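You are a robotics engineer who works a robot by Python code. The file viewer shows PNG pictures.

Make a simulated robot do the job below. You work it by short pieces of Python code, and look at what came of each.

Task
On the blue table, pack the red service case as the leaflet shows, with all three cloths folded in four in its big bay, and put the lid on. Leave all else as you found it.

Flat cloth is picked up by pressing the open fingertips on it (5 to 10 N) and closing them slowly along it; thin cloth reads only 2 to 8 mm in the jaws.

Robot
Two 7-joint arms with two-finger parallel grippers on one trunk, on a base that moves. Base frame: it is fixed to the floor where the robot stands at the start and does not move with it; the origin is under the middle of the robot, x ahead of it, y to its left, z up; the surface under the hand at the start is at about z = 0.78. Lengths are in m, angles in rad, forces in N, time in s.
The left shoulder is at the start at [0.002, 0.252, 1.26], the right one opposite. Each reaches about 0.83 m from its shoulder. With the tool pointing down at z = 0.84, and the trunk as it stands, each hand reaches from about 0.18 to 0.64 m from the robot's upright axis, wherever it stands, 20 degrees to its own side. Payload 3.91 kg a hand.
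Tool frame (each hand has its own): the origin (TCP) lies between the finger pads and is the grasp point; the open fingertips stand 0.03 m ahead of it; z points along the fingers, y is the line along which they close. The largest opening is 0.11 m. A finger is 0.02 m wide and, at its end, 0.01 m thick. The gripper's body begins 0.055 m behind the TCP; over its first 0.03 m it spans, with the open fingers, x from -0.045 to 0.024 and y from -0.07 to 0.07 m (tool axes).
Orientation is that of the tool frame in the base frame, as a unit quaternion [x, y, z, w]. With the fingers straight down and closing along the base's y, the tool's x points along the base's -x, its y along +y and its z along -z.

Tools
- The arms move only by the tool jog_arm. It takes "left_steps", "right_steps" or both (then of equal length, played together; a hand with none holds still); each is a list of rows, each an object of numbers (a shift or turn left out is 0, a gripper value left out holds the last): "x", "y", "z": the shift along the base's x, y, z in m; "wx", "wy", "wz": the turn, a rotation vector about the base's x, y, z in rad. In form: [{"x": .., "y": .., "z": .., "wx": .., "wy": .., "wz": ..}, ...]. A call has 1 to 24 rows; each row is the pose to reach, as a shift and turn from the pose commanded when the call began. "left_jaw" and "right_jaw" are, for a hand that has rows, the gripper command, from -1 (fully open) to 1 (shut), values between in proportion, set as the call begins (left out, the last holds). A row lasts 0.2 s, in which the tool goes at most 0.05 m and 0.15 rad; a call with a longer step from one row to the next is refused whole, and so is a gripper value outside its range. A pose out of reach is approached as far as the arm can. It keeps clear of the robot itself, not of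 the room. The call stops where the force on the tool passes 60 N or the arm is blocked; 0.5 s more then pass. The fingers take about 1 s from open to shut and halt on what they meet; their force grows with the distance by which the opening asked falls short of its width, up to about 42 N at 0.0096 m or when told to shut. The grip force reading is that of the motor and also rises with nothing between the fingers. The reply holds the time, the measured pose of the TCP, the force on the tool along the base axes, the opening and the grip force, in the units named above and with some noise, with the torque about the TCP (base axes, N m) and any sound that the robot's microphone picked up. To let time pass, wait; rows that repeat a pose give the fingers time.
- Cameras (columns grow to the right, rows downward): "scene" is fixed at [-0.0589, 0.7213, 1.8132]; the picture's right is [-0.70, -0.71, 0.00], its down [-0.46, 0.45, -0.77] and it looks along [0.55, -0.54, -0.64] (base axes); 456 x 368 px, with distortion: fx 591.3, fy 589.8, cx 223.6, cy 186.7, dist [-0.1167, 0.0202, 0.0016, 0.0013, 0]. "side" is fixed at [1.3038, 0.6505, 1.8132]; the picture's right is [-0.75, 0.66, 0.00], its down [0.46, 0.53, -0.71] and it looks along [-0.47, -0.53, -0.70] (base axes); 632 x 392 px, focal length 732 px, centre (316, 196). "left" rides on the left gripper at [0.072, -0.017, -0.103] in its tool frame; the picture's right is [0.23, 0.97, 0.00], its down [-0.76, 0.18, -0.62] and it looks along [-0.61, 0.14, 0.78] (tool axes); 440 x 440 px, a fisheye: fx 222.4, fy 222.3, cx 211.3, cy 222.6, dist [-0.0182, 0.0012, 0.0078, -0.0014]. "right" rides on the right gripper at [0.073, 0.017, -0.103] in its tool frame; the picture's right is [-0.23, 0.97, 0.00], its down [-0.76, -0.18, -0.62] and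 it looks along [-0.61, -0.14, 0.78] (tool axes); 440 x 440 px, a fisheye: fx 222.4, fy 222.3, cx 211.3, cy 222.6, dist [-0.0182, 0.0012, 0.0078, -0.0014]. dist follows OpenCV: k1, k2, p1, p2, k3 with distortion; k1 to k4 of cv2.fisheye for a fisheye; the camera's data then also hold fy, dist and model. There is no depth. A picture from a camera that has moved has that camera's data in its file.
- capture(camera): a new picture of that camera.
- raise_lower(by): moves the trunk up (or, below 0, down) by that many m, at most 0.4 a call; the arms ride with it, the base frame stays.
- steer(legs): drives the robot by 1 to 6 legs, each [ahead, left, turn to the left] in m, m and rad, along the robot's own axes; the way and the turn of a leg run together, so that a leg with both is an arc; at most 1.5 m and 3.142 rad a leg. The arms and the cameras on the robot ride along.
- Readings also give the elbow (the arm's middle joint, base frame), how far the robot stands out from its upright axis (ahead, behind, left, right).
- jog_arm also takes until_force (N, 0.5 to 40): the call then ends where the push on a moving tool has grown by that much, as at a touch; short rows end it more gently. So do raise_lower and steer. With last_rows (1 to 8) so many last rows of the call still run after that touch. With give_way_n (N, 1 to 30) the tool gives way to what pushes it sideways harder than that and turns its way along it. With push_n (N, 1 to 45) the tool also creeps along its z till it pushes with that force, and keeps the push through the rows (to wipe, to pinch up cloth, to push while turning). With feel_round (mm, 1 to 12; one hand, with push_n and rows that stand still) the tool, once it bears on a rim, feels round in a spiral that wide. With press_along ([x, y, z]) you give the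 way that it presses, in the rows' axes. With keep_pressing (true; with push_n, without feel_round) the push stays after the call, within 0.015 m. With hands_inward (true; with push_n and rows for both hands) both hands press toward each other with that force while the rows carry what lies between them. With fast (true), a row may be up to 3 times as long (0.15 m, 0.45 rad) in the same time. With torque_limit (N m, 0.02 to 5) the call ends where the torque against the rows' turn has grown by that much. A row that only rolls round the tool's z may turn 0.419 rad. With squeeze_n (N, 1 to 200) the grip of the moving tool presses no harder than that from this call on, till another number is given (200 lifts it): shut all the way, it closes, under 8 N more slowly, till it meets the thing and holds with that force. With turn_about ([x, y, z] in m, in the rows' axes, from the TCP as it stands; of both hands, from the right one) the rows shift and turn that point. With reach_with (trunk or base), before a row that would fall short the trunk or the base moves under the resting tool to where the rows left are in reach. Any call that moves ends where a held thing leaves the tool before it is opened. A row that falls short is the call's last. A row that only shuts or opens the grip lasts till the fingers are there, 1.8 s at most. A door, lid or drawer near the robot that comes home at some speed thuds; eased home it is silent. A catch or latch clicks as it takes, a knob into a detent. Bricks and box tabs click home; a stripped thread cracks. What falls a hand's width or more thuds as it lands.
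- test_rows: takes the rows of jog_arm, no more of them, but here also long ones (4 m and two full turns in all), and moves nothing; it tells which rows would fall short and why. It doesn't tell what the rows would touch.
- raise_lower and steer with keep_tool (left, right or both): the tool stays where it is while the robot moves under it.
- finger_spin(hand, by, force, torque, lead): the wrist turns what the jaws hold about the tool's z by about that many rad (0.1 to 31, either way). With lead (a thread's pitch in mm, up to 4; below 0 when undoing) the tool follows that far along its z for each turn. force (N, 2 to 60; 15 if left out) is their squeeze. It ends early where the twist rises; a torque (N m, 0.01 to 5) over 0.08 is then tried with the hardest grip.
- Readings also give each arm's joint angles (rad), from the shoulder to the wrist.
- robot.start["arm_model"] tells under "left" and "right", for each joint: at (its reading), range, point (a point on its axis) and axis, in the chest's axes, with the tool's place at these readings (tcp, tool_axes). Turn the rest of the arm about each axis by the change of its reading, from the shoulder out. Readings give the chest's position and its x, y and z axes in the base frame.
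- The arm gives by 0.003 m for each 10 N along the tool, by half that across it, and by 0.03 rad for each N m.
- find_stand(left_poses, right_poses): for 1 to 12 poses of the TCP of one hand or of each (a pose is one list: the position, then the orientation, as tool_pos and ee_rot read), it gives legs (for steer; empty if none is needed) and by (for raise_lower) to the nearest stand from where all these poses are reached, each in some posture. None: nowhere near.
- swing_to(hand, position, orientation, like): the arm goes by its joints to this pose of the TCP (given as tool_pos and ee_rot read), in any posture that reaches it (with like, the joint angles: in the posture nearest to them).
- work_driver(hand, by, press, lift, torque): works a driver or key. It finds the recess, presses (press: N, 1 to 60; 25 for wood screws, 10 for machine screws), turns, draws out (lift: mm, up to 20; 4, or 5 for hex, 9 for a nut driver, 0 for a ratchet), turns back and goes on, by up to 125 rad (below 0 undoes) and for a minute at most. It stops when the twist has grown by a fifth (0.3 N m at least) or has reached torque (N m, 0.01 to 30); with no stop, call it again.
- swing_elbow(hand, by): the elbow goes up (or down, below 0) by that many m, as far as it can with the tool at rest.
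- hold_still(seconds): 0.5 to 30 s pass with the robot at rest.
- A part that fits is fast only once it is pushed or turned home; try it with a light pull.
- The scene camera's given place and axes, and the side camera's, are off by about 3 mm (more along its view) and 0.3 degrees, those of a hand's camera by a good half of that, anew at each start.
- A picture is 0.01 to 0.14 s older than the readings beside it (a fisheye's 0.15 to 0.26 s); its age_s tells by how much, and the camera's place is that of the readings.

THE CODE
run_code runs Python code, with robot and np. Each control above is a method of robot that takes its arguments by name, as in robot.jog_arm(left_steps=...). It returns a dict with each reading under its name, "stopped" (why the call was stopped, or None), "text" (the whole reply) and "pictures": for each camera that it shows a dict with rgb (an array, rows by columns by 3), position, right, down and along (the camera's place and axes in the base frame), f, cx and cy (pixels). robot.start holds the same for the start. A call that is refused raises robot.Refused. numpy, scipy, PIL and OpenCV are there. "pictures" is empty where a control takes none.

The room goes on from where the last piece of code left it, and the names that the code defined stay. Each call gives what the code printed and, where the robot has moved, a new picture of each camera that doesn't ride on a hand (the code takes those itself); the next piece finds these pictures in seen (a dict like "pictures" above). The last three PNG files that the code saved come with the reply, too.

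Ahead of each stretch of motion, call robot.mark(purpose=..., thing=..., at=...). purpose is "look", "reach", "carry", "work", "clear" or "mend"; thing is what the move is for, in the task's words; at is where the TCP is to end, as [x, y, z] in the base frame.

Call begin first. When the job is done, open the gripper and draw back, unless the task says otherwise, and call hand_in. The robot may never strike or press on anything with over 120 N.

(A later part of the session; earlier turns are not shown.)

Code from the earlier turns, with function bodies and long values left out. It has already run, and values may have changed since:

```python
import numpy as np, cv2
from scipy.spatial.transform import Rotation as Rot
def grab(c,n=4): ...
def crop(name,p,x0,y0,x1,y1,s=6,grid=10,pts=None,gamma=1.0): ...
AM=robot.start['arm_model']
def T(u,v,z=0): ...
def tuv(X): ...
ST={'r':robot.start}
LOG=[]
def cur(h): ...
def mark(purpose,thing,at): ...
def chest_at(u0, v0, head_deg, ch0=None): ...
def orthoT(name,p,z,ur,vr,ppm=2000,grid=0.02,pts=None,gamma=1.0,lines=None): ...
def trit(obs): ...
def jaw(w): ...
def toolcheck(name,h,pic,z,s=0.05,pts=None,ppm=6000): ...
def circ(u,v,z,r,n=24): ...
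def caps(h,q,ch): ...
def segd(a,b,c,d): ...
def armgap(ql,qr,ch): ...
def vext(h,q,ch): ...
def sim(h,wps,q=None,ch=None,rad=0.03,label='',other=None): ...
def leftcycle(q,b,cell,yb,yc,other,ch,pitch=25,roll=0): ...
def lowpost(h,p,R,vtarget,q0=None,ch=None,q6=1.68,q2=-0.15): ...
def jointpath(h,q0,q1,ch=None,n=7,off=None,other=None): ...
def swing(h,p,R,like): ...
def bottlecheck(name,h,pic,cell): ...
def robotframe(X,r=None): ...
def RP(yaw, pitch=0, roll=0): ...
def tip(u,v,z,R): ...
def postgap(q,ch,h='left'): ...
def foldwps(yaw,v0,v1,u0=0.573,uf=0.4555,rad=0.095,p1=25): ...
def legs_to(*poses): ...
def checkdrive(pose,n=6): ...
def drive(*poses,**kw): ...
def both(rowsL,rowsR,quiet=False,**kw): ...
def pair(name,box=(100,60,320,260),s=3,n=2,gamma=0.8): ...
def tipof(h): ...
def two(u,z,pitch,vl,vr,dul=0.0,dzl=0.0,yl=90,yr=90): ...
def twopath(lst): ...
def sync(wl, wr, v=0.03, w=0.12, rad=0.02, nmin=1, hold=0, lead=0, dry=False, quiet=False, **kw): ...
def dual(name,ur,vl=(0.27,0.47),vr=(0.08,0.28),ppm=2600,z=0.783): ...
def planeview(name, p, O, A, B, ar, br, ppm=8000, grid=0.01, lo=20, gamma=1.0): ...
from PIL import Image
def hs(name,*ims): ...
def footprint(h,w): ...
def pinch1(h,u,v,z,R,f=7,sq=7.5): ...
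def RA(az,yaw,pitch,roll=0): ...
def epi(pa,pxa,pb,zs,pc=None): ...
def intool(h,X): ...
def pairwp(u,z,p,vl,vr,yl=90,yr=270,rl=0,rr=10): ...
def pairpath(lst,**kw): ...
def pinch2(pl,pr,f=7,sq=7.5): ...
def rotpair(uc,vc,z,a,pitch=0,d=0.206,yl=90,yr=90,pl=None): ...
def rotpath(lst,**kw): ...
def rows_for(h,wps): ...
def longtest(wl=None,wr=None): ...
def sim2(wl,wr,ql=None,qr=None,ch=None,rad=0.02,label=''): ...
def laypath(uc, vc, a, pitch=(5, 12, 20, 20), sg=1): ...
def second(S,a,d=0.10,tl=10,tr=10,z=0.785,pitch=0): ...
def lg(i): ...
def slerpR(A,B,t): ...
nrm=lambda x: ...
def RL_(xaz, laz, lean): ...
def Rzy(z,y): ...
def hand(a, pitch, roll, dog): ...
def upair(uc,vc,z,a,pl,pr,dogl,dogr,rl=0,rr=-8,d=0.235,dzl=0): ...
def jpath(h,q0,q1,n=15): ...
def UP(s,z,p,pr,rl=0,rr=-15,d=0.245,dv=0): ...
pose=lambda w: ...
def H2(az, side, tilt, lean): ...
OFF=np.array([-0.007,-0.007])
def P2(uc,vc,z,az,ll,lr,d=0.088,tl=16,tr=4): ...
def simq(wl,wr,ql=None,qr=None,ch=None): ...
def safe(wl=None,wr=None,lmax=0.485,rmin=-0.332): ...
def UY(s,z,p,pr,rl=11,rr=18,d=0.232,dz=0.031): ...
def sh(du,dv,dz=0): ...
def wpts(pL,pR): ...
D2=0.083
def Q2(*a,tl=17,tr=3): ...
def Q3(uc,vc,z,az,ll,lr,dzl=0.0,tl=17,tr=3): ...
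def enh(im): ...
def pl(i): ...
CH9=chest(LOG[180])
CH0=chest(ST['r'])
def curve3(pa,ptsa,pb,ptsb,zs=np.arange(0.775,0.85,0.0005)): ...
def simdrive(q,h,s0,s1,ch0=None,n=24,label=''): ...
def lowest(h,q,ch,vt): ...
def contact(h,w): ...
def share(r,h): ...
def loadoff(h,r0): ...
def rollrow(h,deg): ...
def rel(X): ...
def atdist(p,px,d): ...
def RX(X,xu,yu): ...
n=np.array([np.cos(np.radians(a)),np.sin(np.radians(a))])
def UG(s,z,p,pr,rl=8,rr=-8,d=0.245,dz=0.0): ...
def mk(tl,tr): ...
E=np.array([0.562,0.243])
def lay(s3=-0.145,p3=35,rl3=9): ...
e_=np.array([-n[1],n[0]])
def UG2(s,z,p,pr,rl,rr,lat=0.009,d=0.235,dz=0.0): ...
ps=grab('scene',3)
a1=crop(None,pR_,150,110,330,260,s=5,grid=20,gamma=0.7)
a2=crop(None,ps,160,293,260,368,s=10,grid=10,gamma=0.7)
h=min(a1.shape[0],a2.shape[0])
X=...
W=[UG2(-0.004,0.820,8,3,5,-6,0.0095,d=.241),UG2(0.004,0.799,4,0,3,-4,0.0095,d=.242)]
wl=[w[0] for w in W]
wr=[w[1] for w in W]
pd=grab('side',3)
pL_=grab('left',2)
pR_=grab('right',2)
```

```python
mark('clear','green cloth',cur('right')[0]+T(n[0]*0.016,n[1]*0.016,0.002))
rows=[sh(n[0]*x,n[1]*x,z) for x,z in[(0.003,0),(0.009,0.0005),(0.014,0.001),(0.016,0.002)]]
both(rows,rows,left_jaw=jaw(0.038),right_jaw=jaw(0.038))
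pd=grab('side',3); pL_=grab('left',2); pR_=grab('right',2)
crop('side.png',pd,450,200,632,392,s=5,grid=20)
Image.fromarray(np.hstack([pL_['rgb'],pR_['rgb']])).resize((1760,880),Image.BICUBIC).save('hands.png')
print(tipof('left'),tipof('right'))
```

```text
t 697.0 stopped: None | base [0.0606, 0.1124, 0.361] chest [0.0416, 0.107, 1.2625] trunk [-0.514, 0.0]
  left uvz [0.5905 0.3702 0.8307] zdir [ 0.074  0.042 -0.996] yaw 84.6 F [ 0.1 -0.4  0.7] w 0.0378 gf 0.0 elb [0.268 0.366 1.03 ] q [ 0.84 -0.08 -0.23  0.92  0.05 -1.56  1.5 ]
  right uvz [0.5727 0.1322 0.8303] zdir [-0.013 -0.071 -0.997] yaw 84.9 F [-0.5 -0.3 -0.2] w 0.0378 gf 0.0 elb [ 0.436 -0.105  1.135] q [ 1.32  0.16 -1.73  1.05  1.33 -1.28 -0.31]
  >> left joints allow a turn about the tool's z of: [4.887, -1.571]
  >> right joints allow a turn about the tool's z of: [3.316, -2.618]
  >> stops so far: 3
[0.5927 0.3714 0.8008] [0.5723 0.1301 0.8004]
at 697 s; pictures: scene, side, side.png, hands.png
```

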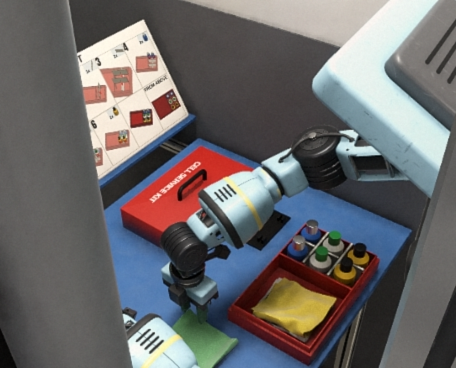

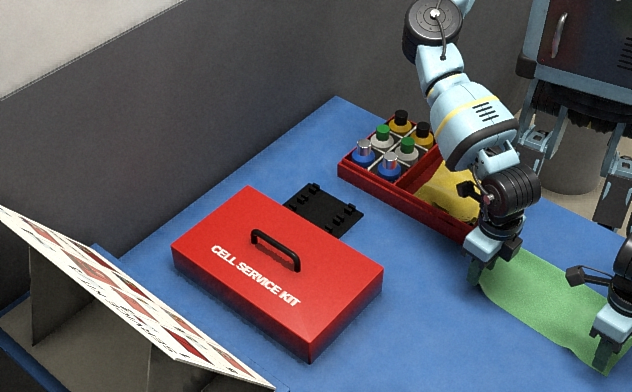

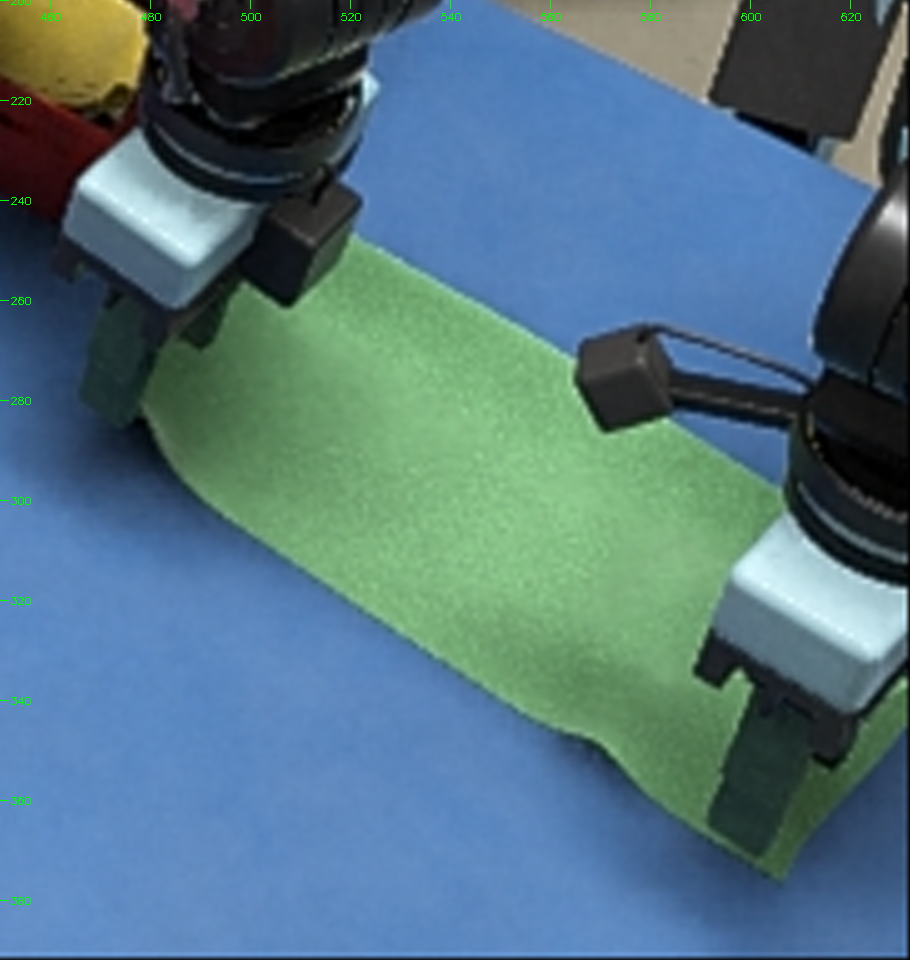

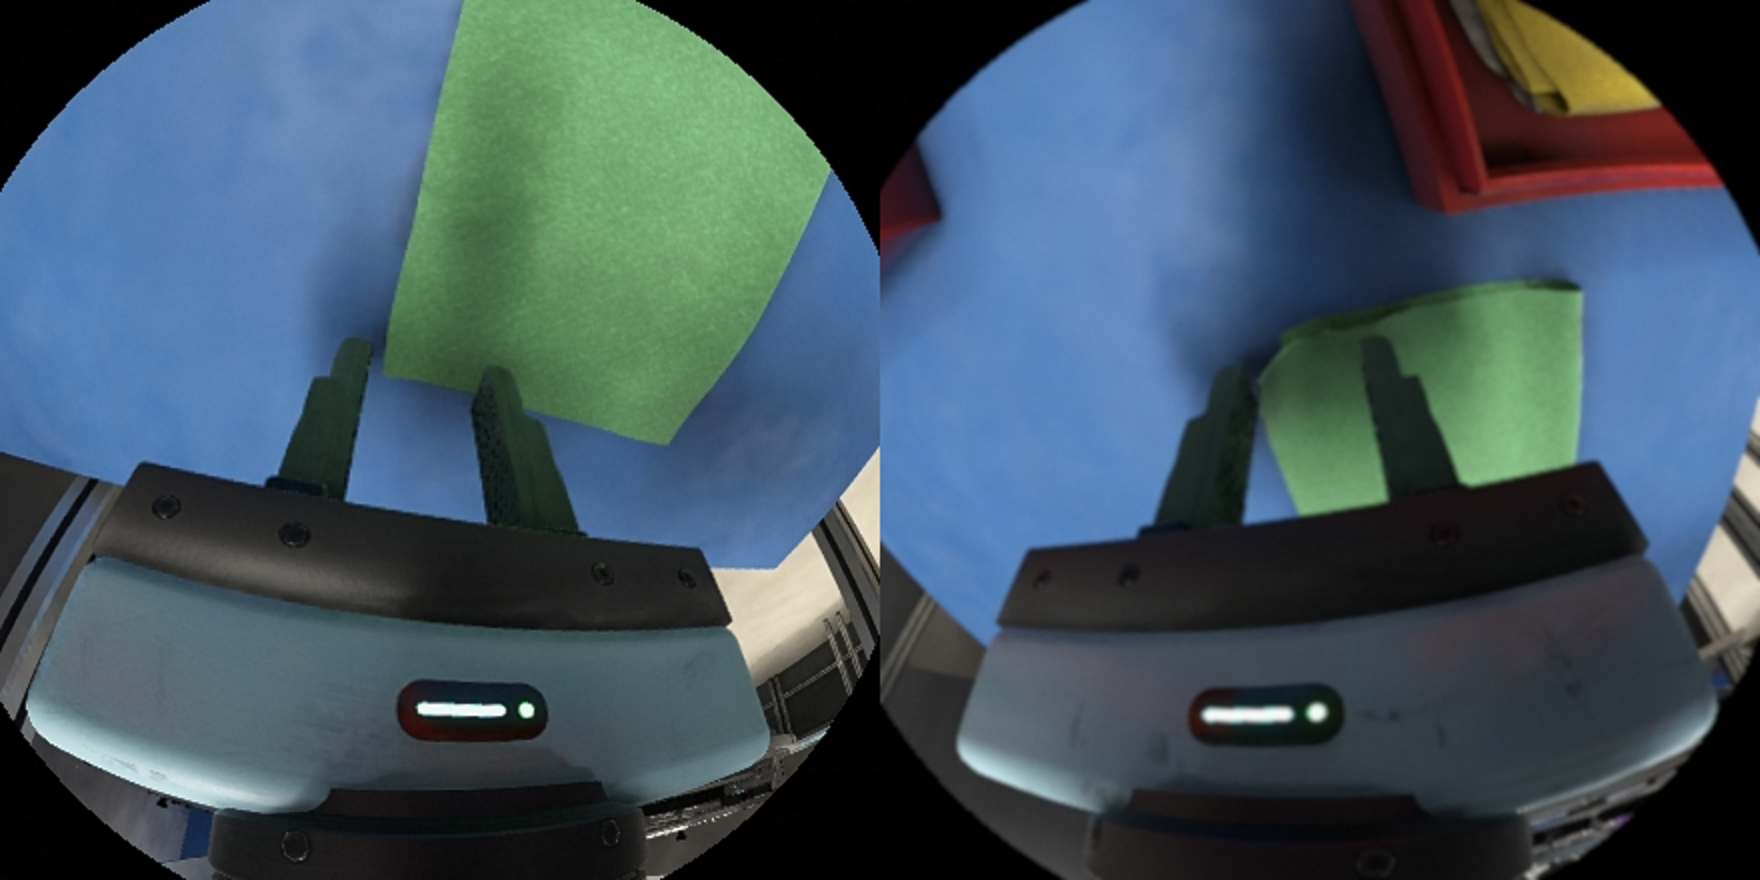

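```python
def plog(i0,i1):
    for i in range(i0,min(i1,len(LOG))):
        l=LOG[i]; s='%d %.1f'%(i,l['clock'])
        for h in('left','right'):
            R=Rot.from_quat(l[h+'_ee_rot']); p=tuv(l[h+'_tool_pos'])+tuv(R.apply([0,0,.03]))
            s+=' | %s z%s y%s w%.4f Fz%.1f e%s q6 %.2f q7 %.2f'%(np.round(p,3),np.round(tuv(R.apply([0,0,1])),2),np.round(tuv(R.apply([0,1,0])),2),l[h+'_gripper_width'],l[h+'_force'][2],np.round(tuv(l[h+'_elbow']),2),l[h+'_joint angles'][5],l[h+'_joint angles'][6])
        print(s)
plog(166,178); print(); plog(203,218)
print(OFF,D2)
im1=orthoT(None,pd,0.788,(0.42,0.66),(0.06,0.44),ppm=2200)
im2=orthoT(None,pL_,0.788,(0.42,0.66),(0.06,0.44),ppm=2200)
Image.fromarray(np.hstack([im1,im2])).save('o.png')
```

```text
166 452.1 | [0.584 0.346 0.8  ] z[ 0.11  0.05 -0.99] y[ 0.98 -0.17  0.1 ] w0.0357 Fz0.2 e[0.25 0.36 1.02] q6 -1.57 q7 -1.65 | [0.542 0.103 0.8  ] z[ 0.02 -0.23 -0.97] y[-0.99  0.15 -0.06] w0.0397 Fz-0.1 e[ 0.44 -0.11  1.14] q6 -1.39 q7 -0.08
167 457.8 | [0.43  0.242 0.875] z[ 0.26 -0.04 -0.97] y[ 0.15  0.99 -0.  ] w0.0357 Fz0.0 e[0.22 0.52 1.05] q6 -1.60 q7 0.95 | [0.579 0.218 0.875] z[-0.09  0.01 -1.  ] y[-0.15 -0.99  0.  ] w0.0397 Fz0.1 e[ 0.43 -0.03  1.17] q6 -1.36 q7 -1.94
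168 458.8 | [0.431 0.242 0.875] z[ 0.26 -0.04 -0.97] y[ 0.15  0.99 -0.  ] w0.0357 Fz0.1 e[0.18 0.47 0.99] q6 -1.75 q7 0.71 | [0.579 0.218 0.876] z[-0.09  0.01 -1.  ] y[-0.15 -0.99  0.  ] w0.0397 Fz0.0 e[ 0.43 -0.03  1.17] q6 -1.36 q7 -1.94
169 460.3 | [0.457 0.234 0.797] z[ 0.28 -0.03 -0.96] y[0.14 0.99 0.  ] w0.0617 Fz0.4 e[0.17 0.45 0.98] q6 -1.52 q7 0.67 | [0.551 0.228 0.796] z[-0.07  0.01 -1.  ] y[-0.14 -0.99 -0.  ] w0.0617 Fz-0.1 e[ 0.4  -0.01  1.13] q6 -1.24 q7 -1.95
170 461.0 | [0.455 0.228 0.788] z[ 0.27 -0.04 -0.96] y[ 0.14  0.99 -0.  ] w0.0617 Fz0.3 e[0.17 0.45 0.98] q6 -1.50 q7 0.67 | [0.551 0.226 0.787] z[-0.06  0.   -1.  ] y[-0.14 -0.99  0.01] w0.0617 Fz-0.2 e[ 0.4  -0.01  1.12] q6 -1.23 q7 -1.98
171 461.9 | [0.456 0.228 0.784] z[ 0.27 -0.04 -0.96] y[ 0.13  0.99 -0.01] w0.0617 Fz7.3 e[0.17 0.45 0.98] q6 -1.48 q7 0.67 | [0.552 0.227 0.782] z[-0.06  0.01 -1.  ] y[-0.13 -0.99 -0.  ] w0.0617 Fz11.2 e[ 0.39 -0.    1.12] q6 -1.21 q7 -2.00
172 466.9 | [0.457 0.228 0.784] z[ 0.28 -0.04 -0.96] y[ 0.14  0.99 -0.  ] w0.0031 Fz8.7 e[0.17 0.45 0.98] q6 -1.48 q7 0.66 | [0.551 0.227 0.782] z[-0.07  0.01 -1.  ] y[-0.14 -0.99 -0.  ] w0.0025 Fz6.5 e[ 0.39 -0.    1.12] q6 -1.22 q7 -2.00
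173 471.7 | [ 0.364 -0.062  0.931] z[ 0.27 -0.41 -0.87] y[ 0.01  0.91 -0.42] w0.0028 Fz0.2 e[0.24 0.3  1.01] q6 -1.56 q7 1.40 | [ 0.459 -0.056  0.931] z[-0.07 -0.29 -0.95] y[-0.   -0.96  0.29] w0.0025 Fz-0.1 e[ 0.43 -0.29  1.22] q6 -1.64 q7 -1.63
174 478.8 | [0.359 0.026 0.805] z[ 0.28 -0.27 -0.92] y[-0.01  0.96 -0.28] w0.0028 Fz0.2 e[0.26 0.39 1.03] q6 -1.28 q7 1.62 | [0.455 0.035 0.804] z[-0.07 -0.26 -0.96] y[ 0.   -0.97  0.26] w0.0025 Fz-0.1 e[ 0.44 -0.19  1.14] q6 -1.46 q7 -1.60
175 479.6 | [0.36  0.03  0.806] z[ 0.28 -0.27 -0.92] y[-0.01  0.96 -0.28] w0.0198 Fz0.3 e[0.26 0.39 1.03] q6 -1.28 q7 1.62 | [0.455 0.035 0.806] z[-0.07 -0.26 -0.96] y[ 0.   -0.97  0.26] w0.0205 Fz-0.2 e[ 0.44 -0.19  1.14] q6 -1.46 q7 -1.60
176 481.9 | [0.429 0.159 0.93 ] z[ 0.53 -0.3  -0.79] y[0.51 0.86 0.01] w0.0198 Fz-0.1 e[0.28 0.53 1.14] q6 -1.18 q7 1.15 | [0.53  0.031 0.931] z[ 0.2  -0.   -0.98] y[-0. -1.  0.] w0.0205 Fz-0.2 e[ 0.44 -0.27  1.21] q6 -1.37 q7 -1.60
177 483.9 | [0.43 0.16 0.93] z[ 0.53 -0.31 -0.79] y[0.51 0.86 0.  ] w0.0198 Fz0.1 e[0.14 0.44 0.96] q6 -1.51 q7 0.34 | [0.53 0.03 0.93] z[ 0.21 -0.   -0.98] y[-0. -1.  0.] w0.0205 Fz0.0 e[ 0.43 -0.27  1.21] q6 -1.37 q7 -1.60

203 543.0 | [0.59  0.354 0.795] z[ 0.12  0.16 -0.98] y[-0.99  0.14 -0.1 ] w0.0338 Fz0.5 e[0.26 0.35 1.02] q6 -1.54 q7 1.57 | [0.54  0.128 0.783] z[ 0.03  0.31 -0.95] y[-0.99  0.12  0.  ] w0.0480 Fz3.9 e[ 0.36 -0.19  1.02] q6 -1.25 q7 -0.43
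204 546.7 | [0.472 0.25  0.824] z[ 0.34 -0.03 -0.94] y[ 0.09  1.   -0.  ] w0.0338 Fz0.3 e[0.15 0.44 0.96] q6 -1.58 q7 0.56 | [0.567 0.218 0.824] z[ 0.01 -0.   -1.  ] y[-0.08 -1.    0.  ] w0.0480 Fz-0.2 e[ 0.41 -0.04  1.11] q6 -1.41 q7 -1.95
205 547.6 | [0.473 0.234 0.804] z[ 0.34 -0.03 -0.94] y[ 0.09  1.   -0.  ] w0.0620 Fz0.6 e[0.15 0.42 0.96] q6 -1.52 q7 0.57 | [0.567 0.234 0.803] z[ 0.02  0.   -1.  ] y[-0.09 -1.   -0.  ] w0.0623 Fz-0.1 e[ 0.39 -0.01  1.11] q6 -1.34 q7 -2.00
206 548.3 | [0.475 0.235 0.789] z[ 0.34 -0.02 -0.94] y[0.08 1.   0.  ] w0.0620 Fz0.5 e[0.15 0.42 0.96] q6 -1.49 q7 0.57 | [0.566 0.234 0.786] z[ 0.01 -0.   -1.  ] y[-0.08 -1.    0.  ] w0.0623 Fz0.1 e[0.38 0.   1.1 ] q6 -1.29 q7 -2.06
207 549.2 | [0.477 0.235 0.785] z[ 0.34 -0.03 -0.94] y[0.08 1.   0.  ] w0.0617 Fz6.9 e[0.15 0.42 0.96] q6 -1.47 q7 0.56 | [0.566 0.234 0.78 ] z[ 0.02 -0.   -1.  ] y[-0.08 -1.    0.  ] w0.0620 Fz8.4 e[0.38 0.01 1.1 ] q6 -1.27 q7 -2.09
208 553.9 | [0.479 0.234 0.785] z[ 0.34 -0.03 -0.94] y[0.08 1.   0.  ] w0.0022 Fz5.3 e[0.15 0.42 0.96] q6 -1.47 q7 0.56 | [0.566 0.235 0.78 ] z[ 0.02 -0.   -1.  ] y[-0.08 -1.    0.  ] w0.0149 Fz7.4 e[0.38 0.01 1.1 ] q6 -1.27 q7 -2.08
209 555.0 | [0.479 0.234 0.785] z[ 0.34 -0.03 -0.94] y[0.08 1.   0.  ] w0.0022 Fz6.2 e[0.15 0.42 0.96] q6 -1.47 q7 0.56 | [0.566 0.235 0.78 ] z[ 0.02 -0.   -1.  ] y[-0.08 -1.    0.  ] w0.0130 Fz5.8 e[0.38 0.01 1.1 ] q6 -1.27 q7 -2.08
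210 556.1 | [0.479 0.235 0.785] z[ 0.34 -0.03 -0.94] y[0.08 1.   0.  ] w0.0022 Fz3.8 e[0.15 0.42 0.96] q6 -1.47 q7 0.56 | [0.566 0.234 0.78 ] z[ 0.02 -0.   -1.  ] y[-0.08 -1.    0.  ] w0.0127 Fz1.8 e[0.38 0.01 1.1 ] q6 -1.28 q7 -2.07
211 557.0 | [0.479 0.235 0.785] z[ 0.34 -0.03 -0.94] y[0.08 1.   0.  ] w0.0022 Fz4.2 e[0.15 0.42 0.96] q6 -1.47 q7 0.56 | [0.566 0.234 0.78 ] z[ 0.02 -0.   -1.  ] y[-0.08 -1.    0.  ] w0.0028 Fz1.4 e[0.38 0.01 1.1 ] q6 -1.28 q7 -2.07
212 559.6 | [0.43  0.145 0.953] z[ 0.28 -0.43 -0.86] y[ 0.03  0.9  -0.43] w0.0022 Fz0.8 e[0.16 0.38 0.96] q6 -1.80 q7 0.75 | [0.521 0.148 0.954] z[-0.06 -0.08 -0.99] y[-0.04 -1.    0.08] w0.0031 Fz-0.7 e[ 0.44 -0.13  1.14] q6 -1.80 q7 -1.74
213 565.2 | [ 0.363 -0.101  0.926] z[ 0.29 -0.39 -0.87] y[-0.01  0.91 -0.41] w0.0022 Fz0.3 e[0.29 0.29 1.06] q6 -1.40 q7 1.67 | [ 0.453 -0.094  0.922] z[-0.05 -0.33 -0.94] y[ 0.   -0.94  0.33] w0.0031 Fz-0.3 e[ 0.41 -0.32  1.19] q6 -1.74 q7 -1.67
214 568.4 | [0.363 0.026 0.826] z[ 0.29 -0.27 -0.92] y[-0.    0.96 -0.28] w0.0022 Fz0.7 e[0.27 0.39 1.04] q6 -1.33 q7 1.62 | [0.452 0.033 0.823] z[-0.05 -0.26 -0.97] y[-0.   -0.97  0.26] w0.0031 Fz-0.6 e[ 0.43 -0.2   1.13] q6 -1.58 q7 -1.60
215 569.2 | [0.363 0.031 0.826] z[ 0.29 -0.27 -0.92] y[-0.    0.96 -0.28] w0.0201 Fz0.4 e[0.27 0.4  1.04] q6 -1.33 q7 1.62 | [0.453 0.037 0.824] z[-0.05 -0.25 -0.97] y[-0.   -0.97  0.25] w0.0201 Fz-0.1 e[ 0.43 -0.2   1.12] q6 -1.58 q7 -1.59
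216 570.5 | [0.362 0.042 0.865] z[ 0.29 -0.26 -0.92] y[ 0.    0.96 -0.28] w0.0201 Fz-0.2 e[0.28 0.41 1.05] q6 -1.41 q7 1.63 | [0.452 0.047 0.858] z[-0.05 -0.25 -0.97] y[-0.   -0.97  0.25] w0.0201 Fz-0.2 e[ 0.44 -0.2   1.14] q6 -1.64 q7 -1.57
217 571.9 | [0.362 0.042 0.866] z[ 0.29 -0.27 -0.92] y[ 0.    0.96 -0.28] w0.0201 Fz0.3 e[0.16 0.35 0.95] q6 -1.66 q7 1.10 | [0.453 0.047 0.858] z[-0.05 -0.25 -0.97] y[-0.   -0.97  0.25] w0.0201 Fz-0.2 e[ 0.44 -0.2   1.14] q6 -1.65 q7 -1.57
[-0.007 -0.007] 0.083
at 697 s; pictures: o.png
```

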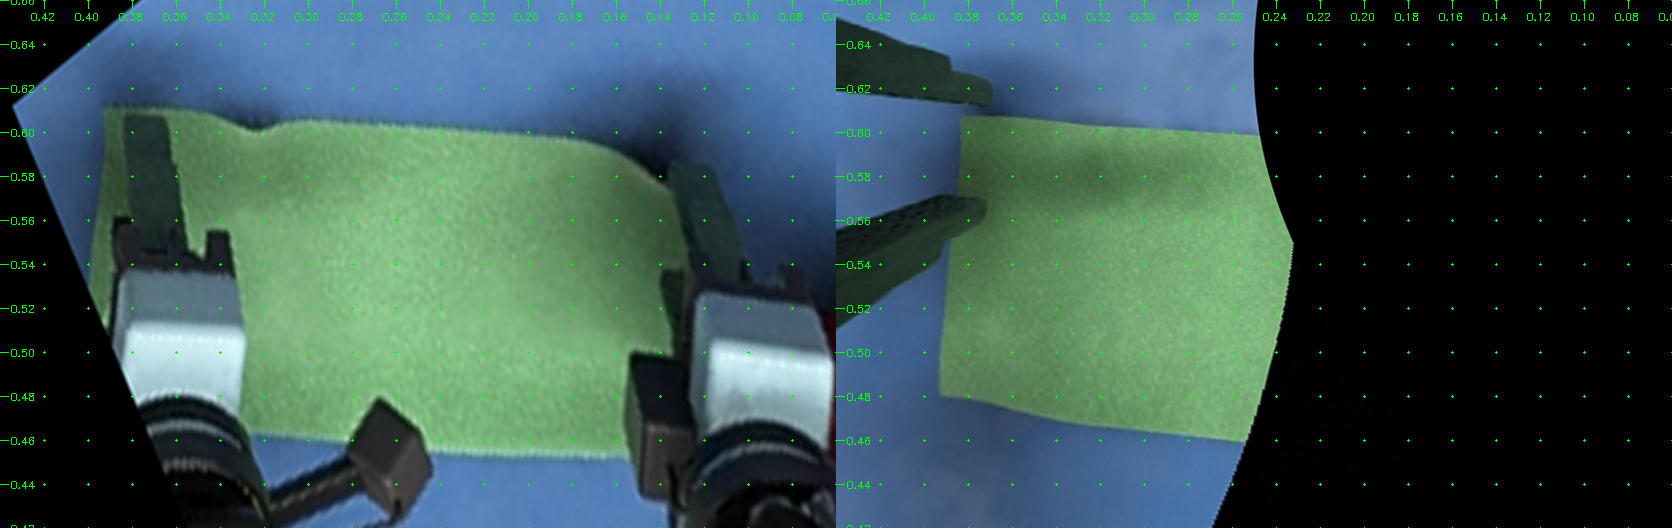

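```python
print(np.round(LOG[207]['right_joint angles'],2),np.round(LOG[207]['left_joint angles'],2),AM['right']['range'])
def wp2(pL,pR):
    pl0,Rl0=cur('left'); pr0,Rr0=cur('right')
    A=slerpR(Rl0,pL[1],0.5); B=slerpR(Rr0,pR[1],0.5)
    wl=[(pl0+T(0.006,0,0.028),Rl0),(tip(0.535,0.335,0.84,A),A),(pL[0]+T(0,0.012,0.02),pL[1]),pL]
    wr=[(pr0+T(0.006,0.0,0.028),Rr0),(tip(0.58,0.175,0.842,B),B),(pR[0]+T(0,-0.012,0.02),pR[1]),pR]
    return wl,wr
for tl,tr,lr in[(20,-1,0),(23,-4,0),(25,-7,0),(20,-1,4)]:
    pL,pR=P2(0.538,0.258,0.803,-4.5,0,lr,d=D2,tl=tl,tr=tr); wl,wr=wp2(pL,pR)
    p1,p2=P2(0.538,0.258,0.779,-4.5,0,lr,d=D2,tl=tl,tr=tr)
    sim2(wl+[p1],wr+[p2],label=str((tl,tr,lr))); longtest(wl+[p1],wr+[p2])
```

```text
[ 1.16 -0.22 -1.36  0.51  1.02 -1.27 -2.09] [ 0.5   0.19 -0.84  1.66  0.22 -1.47  0.56] [[-1.15192, 2.96706], [-0.40143, 2.56563], [-2.56563, 2.56563], [0.03491, 2.51327], [-2.86234, 2.86234], [-2.00713, 2.00713], [-3.00197, 3.00197]]
(20, -1, 0) gap -0.001 (3, 2, 0.48)
    left elb v[0.366,0.426] end [0.151 0.418 0.958] err 0.0000 mg j6 0.29 q [ 0.48  0.19 -0.77  1.63  0.22 -1.44  0.49] post 0.043
    right elb v[-0.109,0.063] end [0.367 0.043 1.118] err 0.0116 mg j2 0.01 q [ 1.19 -0.33 -1.34  0.32  1.02 -1.23 -2.17] 
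TEST: right hand would fall short: row 4, 5 (row 4: the arm would meet the robot's body; short by 0.006 m and 0.0 rad; the last pose is in reach with the trunk moved by -0.1 m; with reach_with the robot looks for a place from which the rows are in reach)
(23, -4, 0) gap -0.003 (3, 2, 0.48)
    left elb v[0.366,0.431] end [0.143 0.424 0.956] err 0.0000 mg j6 0.31 q [ 0.46  0.21 -0.78  1.65  0.19 -1.39  0.52] post 0.035
    right elb v[-0.109,0.063] end [0.354 0.063 1.125] err 0.0034 mg j2 0.00 q [ 1.23 -0.4  -1.66  0.19  1.33 -1.13 -2.19] 
TEST: right hand would fall short: row 5 (row 5: the arm would meet the robot's body; short by 0.017 m and 0.0 rad; the last pose is in reach with the trunk moved by -0.05 m; with reach_with the robot looks for a place from which the rows are in reach)
(25, -7, 0) gap -0.006 (3, 2, 0.48)
    left elb v[0.366,0.435] end [0.138 0.427 0.955] err 0.0000 mg j6 0.31 q [ 0.45  0.22 -0.79  1.67  0.17 -1.36  0.53] post 0.029
    right elb v[-0.109,0.042] end [0.371 0.042 1.123] err 0.0000 mg j2 0.08 q [ 1.25 -0.32 -1.8   0.39  1.36 -1.1  -2.04] 
TEST: right hand would fall short: row 5 (row 5: the arm would meet the robot's body; short by 0.003 m and 0.0 rad; the last pose is in reach with the trunk moved by -0.05 m; with reach_with the robot looks for a place from which the rows are in reach)
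(20, -1, 4) gap 0.001 (3, 2, 0.48)
    left elb v[0.366,0.426] end [0.151 0.418 0.958] err 0.0000 mg j6 0.29 q [ 0.48  0.19 -0.77  1.63  0.22 -1.44  0.49] post 0.043
    right elb v[-0.109,0.061] end [0.355 0.061 1.125] err 0.0010 mg j2 0.01 q [ 1.23 -0.39 -1.69  0.14  1.47 -1.1  -2.29] 
TEST: right hand would fall short: row 5 (row 5: the arm would meet the robot's body; short by 0.006 m and 0.0 rad; the last pose is in reach with the trunk moved by -0.05 m; with reach_with the robot looks for a place from which the rows are in reach)
at 697 s; pictures: scene, side
```

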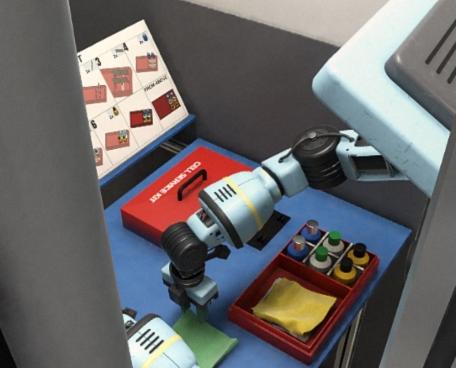

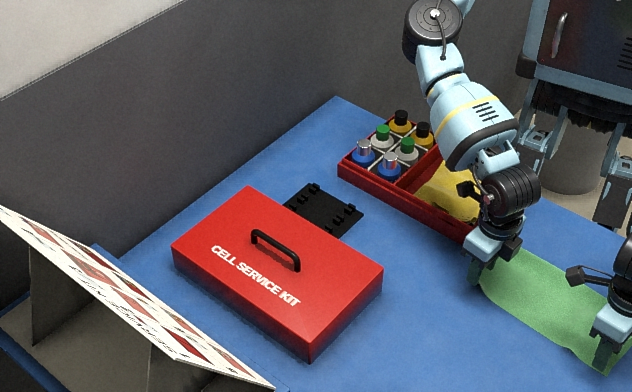

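```python
uc,vc,az=0.538,0.258,-4.5
def carry(dz=0.013):
    C=[Q3(uc-0.006,vc-0.02,0.86,-4,-12,0,tl=19,tr=1),Q3(0.485,0.16,0.955,-2,-26,-5),Q3(0.452,0.08,0.968,-1,-26,-9),Q3(0.42,-0.01,0.965,0,-26,-14),Q3(0.412,-0.07,0.94+dz,0,-25,-18,.003),Q3(0.411,-0.094,0.922+dz,0,-24,-19,.005)]
    L=[Q3(0.411,-0.088,0.896+dz,0,-24,-19,.008),Q3(0.411,-0.03,0.883+dz,0,-22,-18,.007),Q3(0.411,0.006,0.857+dz,0,-19,-16,.004),Q3(0.411,0.033,0.823+dz,0,-16,-15,.002)]
    return C,L
def mix(t):
    c=CH0[0]+(CH9[0]-CH0[0])*t; R=slerpR(Rot.from_matrix(CH0[1]),Rot.from_matrix(CH9[1]),t).as_matrix(); return c,R
r=ST['r']
def full(ch,label):
    print('=====',label)
    pL,pR=P2(uc,vc,0.803,az,0,0,d=D2,tl=20,tr=-1); wl,wr=wp2(pL,pR); p1,p2=P2(uc,vc,0.779,az,0,0,d=D2,tl=20,tr=-1)
    q1,q2=sim2(wl+[p1],wr+[p2],ch=ch,label='pinch')
    C,L=carry(); q1,q2=sim2([c[0] for c in C],[c[1] for c in C],q1,q2,ch=ch,label='carry'); q1,q2=sim2([c[0] for c in L],[c[1] for c in L],q1,q2,ch=ch,label='lay')
full(chest_at(0.0775+0.016,0.1014+0.02,20.7),'base +16,+20')
full(chest_at(0.0775+0.025,0.1014+0.0,20.7),'base +25,0')
full(chest_at(0.0775+0.035,0.1014+0.0,20.7),'base +35,0')
full(mix(0.3),'trunk -0.027')
```

```text
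===== base +16,+20
pinch gap -0.001 (3, 2, 0.48)
    left elb v[0.381,0.440] end [0.161 0.433 0.954] err 0.0000 mg j6 0.26 q [ 0.46  0.18 -0.82  1.66  0.19 -1.47  0.55] post 0.035
    right elb v[-0.113,0.026] end [0.411 0.026 1.124] err 0.0000 mg j2 0.21 q [ 1.27 -0.19 -1.78  0.58  1.41 -1.16 -2.  ] 
carry gap 0.022 (1, 1, 0.0)
    left elb v[0.245,0.436] end [0.205 0.245 0.996] err 0.0000 mg j2 0.00 q [ 0.56 -0.4  -1.27  1.64  0.2  -1.63  1.28] post 0.036
    right elb v[-0.312,0.026] end [ 0.42  -0.312  1.239] err 0.0000 mg j2 0.21 q [ 1.65  0.89 -1.91  2.16  1.36 -1.61 -1.62] 
lay gap 0.024 (5, 5, 0.99)
    left elb v[0.245,0.356] end [0.179 0.356 0.956] err 0.0000 mg j2 0.00 q [ 0.5  -0.04 -1.28  1.81  0.2  -1.57  1.2 ] post 0.067
    right elb v[-0.312,-0.193] end [ 0.459 -0.193  1.17 ] err 0.0000 mg j4 0.35 q [ 1.43  0.49 -1.91  1.83  1.28 -1.45 -1.5 ] 
===== base +25,0
pinch gap -0.001 (3, 2, 0.48)
    left elb v[0.366,0.435] end [0.158 0.428 0.953] err 0.0000 mg j6 0.25 q [ 0.43  0.23 -0.79  1.72  0.21 -1.47  0.53] post 0.042
    right elb v[-0.119,0.031] end [0.404 0.031 1.123] err 0.0000 mg j2 0.12 q [ 1.26 -0.28 -1.77  0.47  1.42 -1.16 -2.03] 
carry gap 0.020 (1, 1, 0.0)
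    left elb v[0.246,0.431] end [0.217 0.246 0.989] err 0.0000 mg j2 0.07 q [ 0.58 -0.33 -1.29  1.74  0.23 -1.66  1.32] post 0.043
    right elb v[-0.315,0.031] end [ 0.439 -0.315  1.237] err 0.0000 mg j2 0.12 q [ 1.64  0.83 -1.91  2.17  1.38 -1.61 -1.55] 
lay gap 0.024 (5, 5, 0.99)
    left elb v[0.246,0.360] end [0.188 0.36  0.956] err 0.0000 mg j2 0.07 q [ 0.52  0.03 -1.3   1.89  0.23 -1.58  1.24] post 0.084
    right elb v[-0.315,-0.195] end [ 0.47  -0.195  1.167] err 0.0000 mg j4 0.35 q [ 1.42  0.44 -1.91  1.81  1.29 -1.46 -1.46] 
===== base +35,0
pinch gap -0.001 (3, 2, 0.48)
    left elb v[0.366,0.444] end [0.163 0.436 0.954] err 0.0000 mg j6 0.24 q [ 0.43  0.26 -0.82  1.75  0.22 -1.47  0.56] post 0.041
    right elb v[-0.122,0.018] end [0.422 0.018 1.123] err 0.0000 mg j2 0.17 q [ 1.27 -0.23 -1.79  0.59  1.4  -1.16 -1.95] 
carry gap 0.023 (5, 5, 0.0)
    left elb v[0.249,0.440] end [0.229 0.249 0.989] err 0.0000 mg j2 0.08 q [ 0.59 -0.32 -1.32  1.76  0.24 -1.67  1.36] post 0.041
    right elb v[-0.316,0.018] end [ 0.449 -0.316  1.237] err 0.0000 mg j2 0.17 q [ 1.64  0.83 -1.92  2.2   1.38 -1.61 -1.52] 
lay gap 0.024 (5, 5, 0.99)
    left elb v[0.249,0.365] end [0.201 0.365 0.957] err 0.0000 mg j2 0.08 q [ 0.53  0.05 -1.34  1.91  0.24 -1.58  1.28] post 0.084
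    right elb v[-0.316,-0.195] end [ 0.48  -0.195  1.167] err 0.0000 mg j4 0.31 q [ 1.42  0.43 -1.92  1.84  1.28 -1.46 -1.43] 
===== trunk -0.027
pinch gap -0.001 (3, 2, 0.48)
    left elb v[0.365,0.478] end [0.189 0.469 0.957] err 0.0001 mg j6 0.23 q [ 0.71  0.33 -0.99  1.75  0.37 -1.48  0.71] post 0.030
    right elb v[-0.124,0.019] end [0.41  0.019 1.109] err 0.0000 mg j2 0.18 q [ 1.4  -0.22 -1.74  0.58  1.41 -1.21 -1.99] 
carry gap 0.022 (1, 1, 0.0)
    left elb v[0.254,0.476] end [0.249 0.254 0.99 ] err 0.0000 mg j2 0.06 q [ 0.83 -0.34 -1.32  1.74  0.38 -1.68  1.43] post 0.030
    right elb v[-0.320,0.019] end [ 0.426 -0.32   1.215] err 0.0000 mg j2 0.18 q [ 1.74  0.86 -1.83  2.17  1.43 -1.68 -1.59] 
lay gap 0.024 (5, 5, 0.99)
    left elb v[0.254,0.370] end [0.222 0.37  0.953] err 0.0000 mg j2 0.06 q [ 0.77  0.03 -1.37  1.91  0.36 -1.61  1.36] post 0.080
    right elb v[-0.320,-0.202] end [ 0.462 -0.202  1.149] err 0.0000 mg j6 0.32 q [ 1.53  0.47 -1.85  1.84  1.32 -1.52 -1.49]
at 697 s; pictures: none, as the robot has not moved
```

```python
r=ST['r']; hd=np.degrees(r['robot x, y, heading'][2]); print(hd)
tgt=(0.1095,0.1054,hd); checkdrive(tgt,3); print(legs_to(tgt))
mark('reach','green cloth',cur('right')[0]+T(0.032,0.004,0))
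drive(tgt)
pd=grab('side',3); pL_=grab('left',2); pR_=grab('right',2)
crop('side.png',pd,440,200,632,392,s=5,grid=20)
Image.fromarray(np.hstack([pL_['rgb'],pR_['rgb']])).resize((1760,880),Image.BICUBIC).save('hands.png')
print(tipof('left'),tipof('right'))
```

```text
20.68377640422272
[ 0.078  0.101 20.684] post 0.082 L [0.263 0.431] R [-0.209  0.206]
[ 0.094  0.103 20.684] post 0.081 L [0.265 0.433] R [-0.207  0.208]
[ 0.11   0.105 20.684] post 0.080 L [0.267 0.435] R [-0.205  0.21 ]
[[0.03203932695353305, -0.0024850625888694876, 5.551115123125783e-17]]
t 698.5 stopped: None | base [0.0904, 0.1215, 0.365] chest [0.0714, 0.1156, 1.2621] trunk [-0.514, 0.0]
  left uvz [0.6225 0.3741 0.8314] zdir [ 0.074  0.042 -0.996] yaw 84.6 F [ 0.4 -0.1  0.5] w 0.0378 gf 0.0 elb [0.3   0.37  1.031] q [ 0.84 -0.08 -0.23  0.91  0.05 -1.56  1.5 ]
  right uvz [0.6041 0.136  0.8309] zdir [-0.012 -0.07  -0.997] yaw 84.9 F [-0.4 -0.2  0. ] w 0.0378 gf 0.1 elb [ 0.468 -0.101  1.135] q [ 1.32  0.16 -1.73  1.05  1.33 -1.28 -0.31]
  >> stops so far: 3
base uv [0.1085 0.1057 0.    ] rel heading 11.812959522275047
[0.6247 0.3753 0.8015] [0.6038 0.1339 0.801 ]
at 698 s; pictures: scene, side, side.png, hands.png
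```

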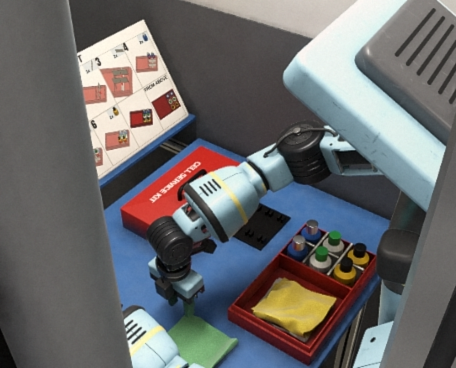

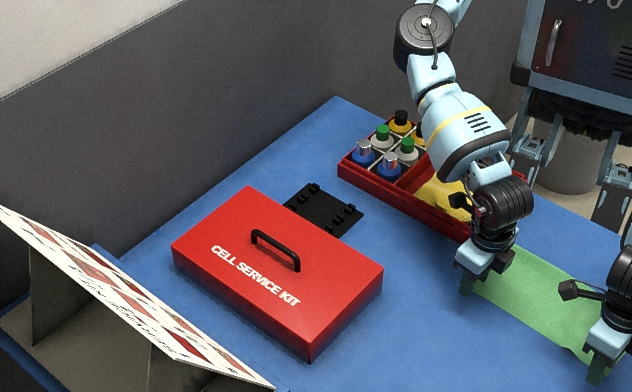

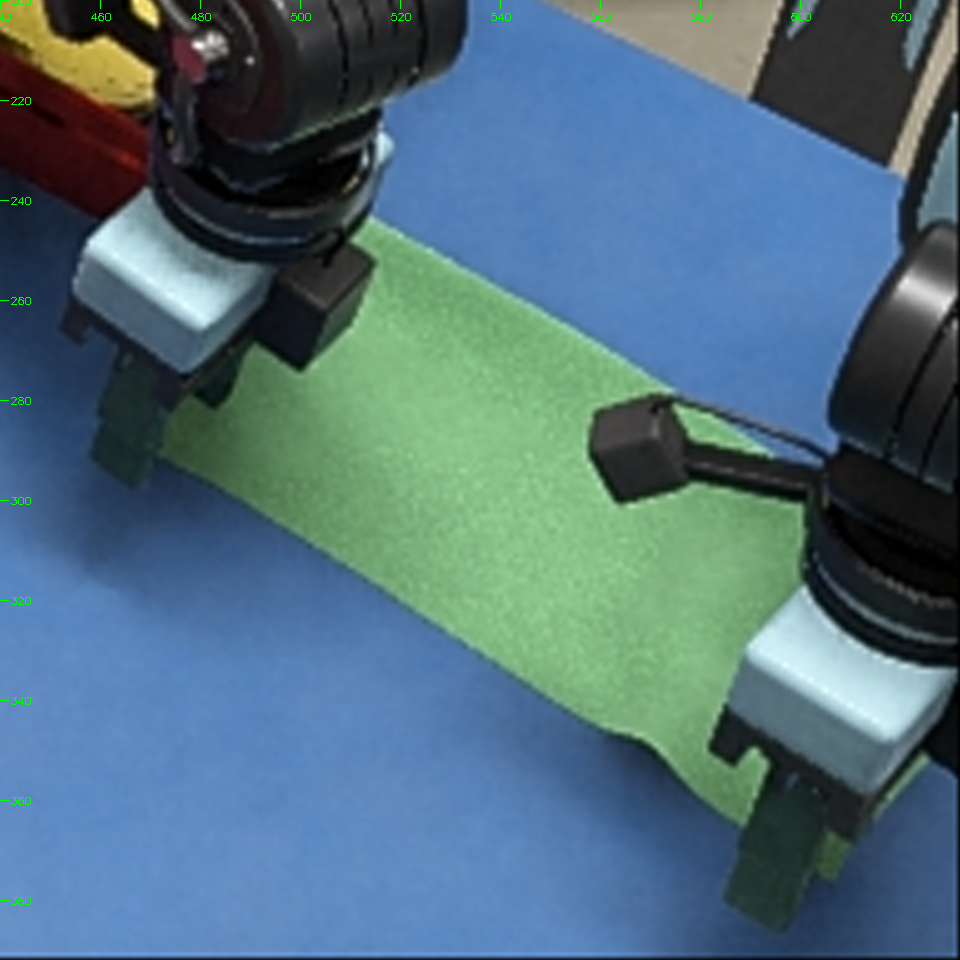

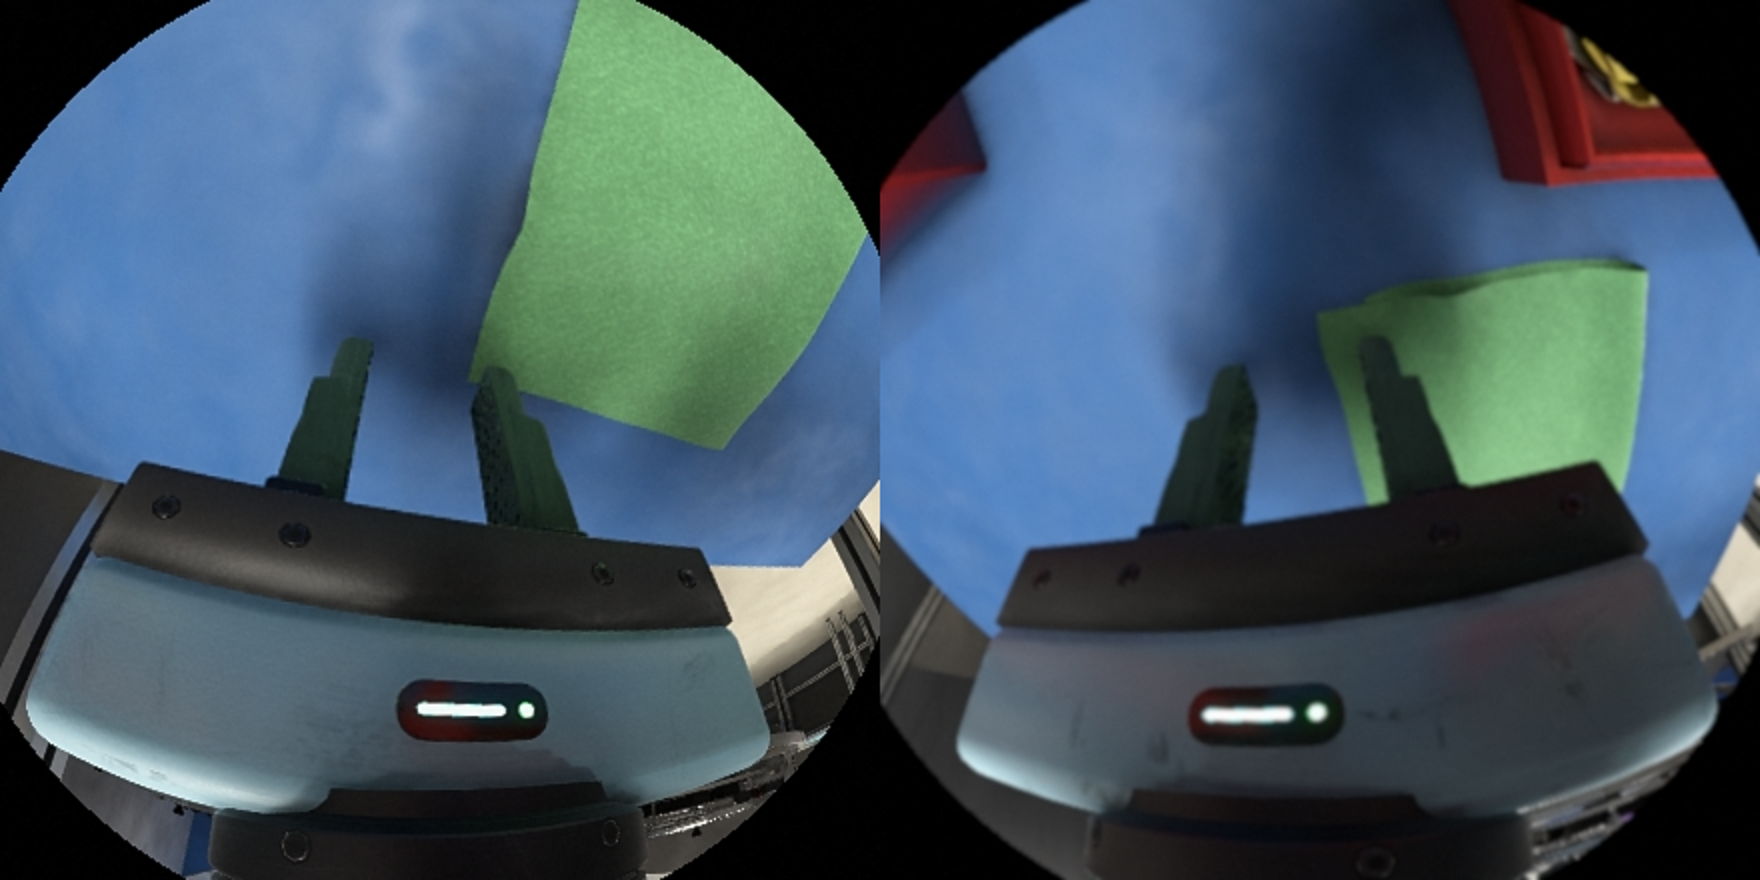

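```python
im1=orthoT(None,pd,0.787,(0.42,0.66),(0.06,0.44),ppm=1600)
im2=orthoT(None,pL_,0.787,(0.42,0.66),(0.06,0.44),ppm=1600)
im3=orthoT(None,pR_,0.787,(0.42,0.66),(0.06,0.44),ppm=1600)
Image.fromarray(np.hstack([im1,im2,im3])).save('o.png')
uc,vc,az=0.537,0.2585,-4.5
def wp2(pL,pR):
    pl0,Rl0=cur('left'); pr0,Rr0=cur('right')
    A=slerpR(Rl0,pL[1],0.6); B=slerpR(Rr0,pR[1],0.5)
    wl=[(pl0+T(-0.008,0,0.026),slerpR(Rl0,pL[1],0.08)),(tip(0.535,0.345,0.84,A),A),(pL[0]+T(0,0.016,0.022),pL[1]),pL]
    wr=[(pr0+T(0.0,0.002,0.024),slerpR(Rr0,pR[1],0.05)),(tip(0.595,0.165,0.838,B),B),(pR[0]+T(0,-0.018,0.022),pR[1]),pR]
    return wl,wr
pL,pR=P2(uc,vc,0.805,az,0,0,d=D2,tl=19,tr=0); wl,wr=wp2(pL,pR)
p1,p2=P2(uc,vc,0.779,az,0,0,d=D2,tl=19,tr=0)
sim2(wl+[p1],wr+[p2]); longtest(wl+[p1],wr+[p2]); print(safe(wl,wr))
```

```text
gap 0.017 (3, 2, 0.51)
    left elb v[0.370,0.438] end [0.161 0.428 0.951] err 0.0000 mg j6 0.27 q [ 0.42  0.22 -0.78  1.73  0.2  -1.49  0.52] post 0.043
    right elb v[-0.106,0.023] end [0.417 0.023 1.123] err 0.0000 mg j2 0.16 q [ 1.26 -0.24 -1.77  0.55  1.42 -1.17 -1.99] 
TEST: every row is in reach
guard L elbow 0.438 ext 0.503 post 0.043 q6 1.74 q7 1.50
guard R elbow -0.106 q6 1.30 q7 1.92
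True
at 698 s; pictures: scene, side, o.png
```

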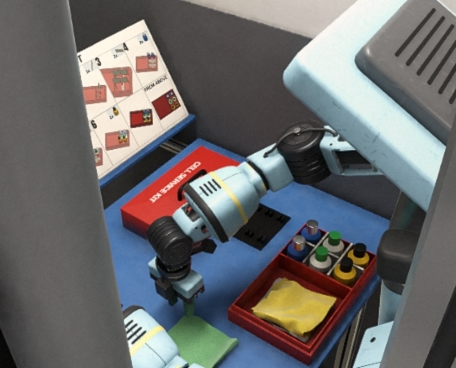

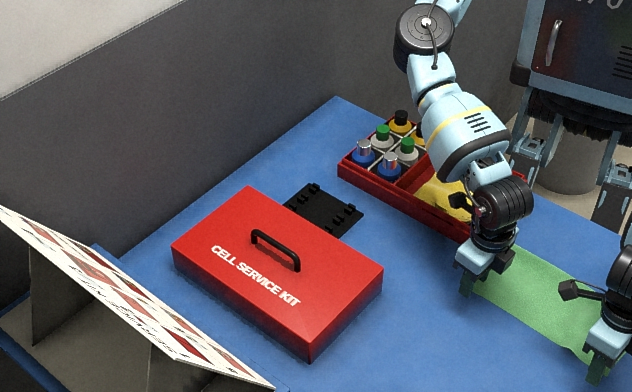

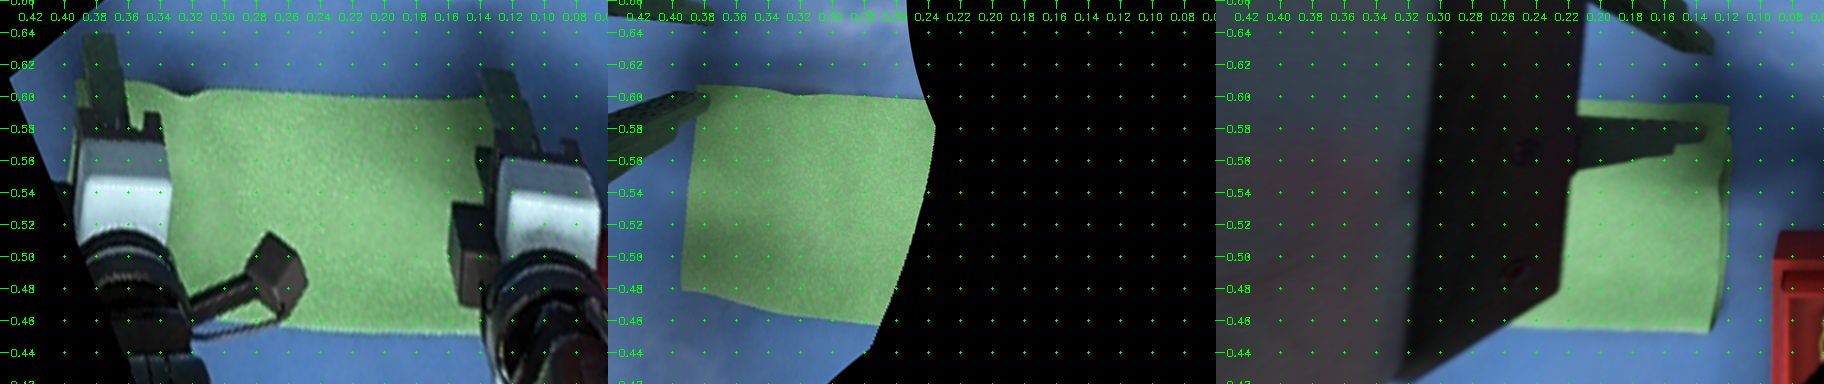

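```python
mark('reach','green cloth',pR[0])
if safe(wl,wr): r=sync(wl,wr,v=0.03,w=0.12,rad=0.02,left_jaw=jaw(0.062),right_jaw=jaw(0.062))
pd=grab('side',3); pL_=grab('left',2); pR_=grab('right',2)
Image.fromarray(np.hstack([pL_['rgb'],pR_['rgb']])).resize((1760,880),Image.BICUBIC).save('hands.png')
print(tipof('left'),tipof('right'))
```

```text
guard L elbow 0.438 ext 0.503 post 0.043 q6 1.74 q7 1.50
guard R elbow -0.106 q6 1.30 q7 1.92
19 rows every row is in reach
t 702.7 stopped: None | base [0.0905, 0.1215, 0.365] chest [0.0727, 0.1157, 1.2623] trunk [-0.514, 0.0]
  left uvz [0.4791 0.2555 0.8325] zdir [ 0.325 -0.023 -0.945] yaw -4.7 F [ 0.3 -0.   0.9] w 0.0617 gf 0.0 elb [0.166 0.429 0.953] q [ 0.43  0.22 -0.77  1.8   0.21 -1.57  0.52]
  right uvz [0.5786 0.255  0.8344] zdir [ 0.     0.002 -1.   ] yaw 175.5 F [-0.6 -0.3 -0.1] w 0.0617 gf 0.0 elb [0.434 0.004 1.134] q [ 1.31 -0.17 -1.74  0.71  1.39 -1.22 -1.91]
  >> left joints allow a turn about the tool's z of: [4.887, -1.047]
  >> right joints allow a turn about the tool's z of: [4.887, -1.047]
  >> stops so far: 3
[0.4889 0.2548 0.8041] [0.5786 0.2551 0.8044]
at 703 s; pictures: scene, side, hands.png
```

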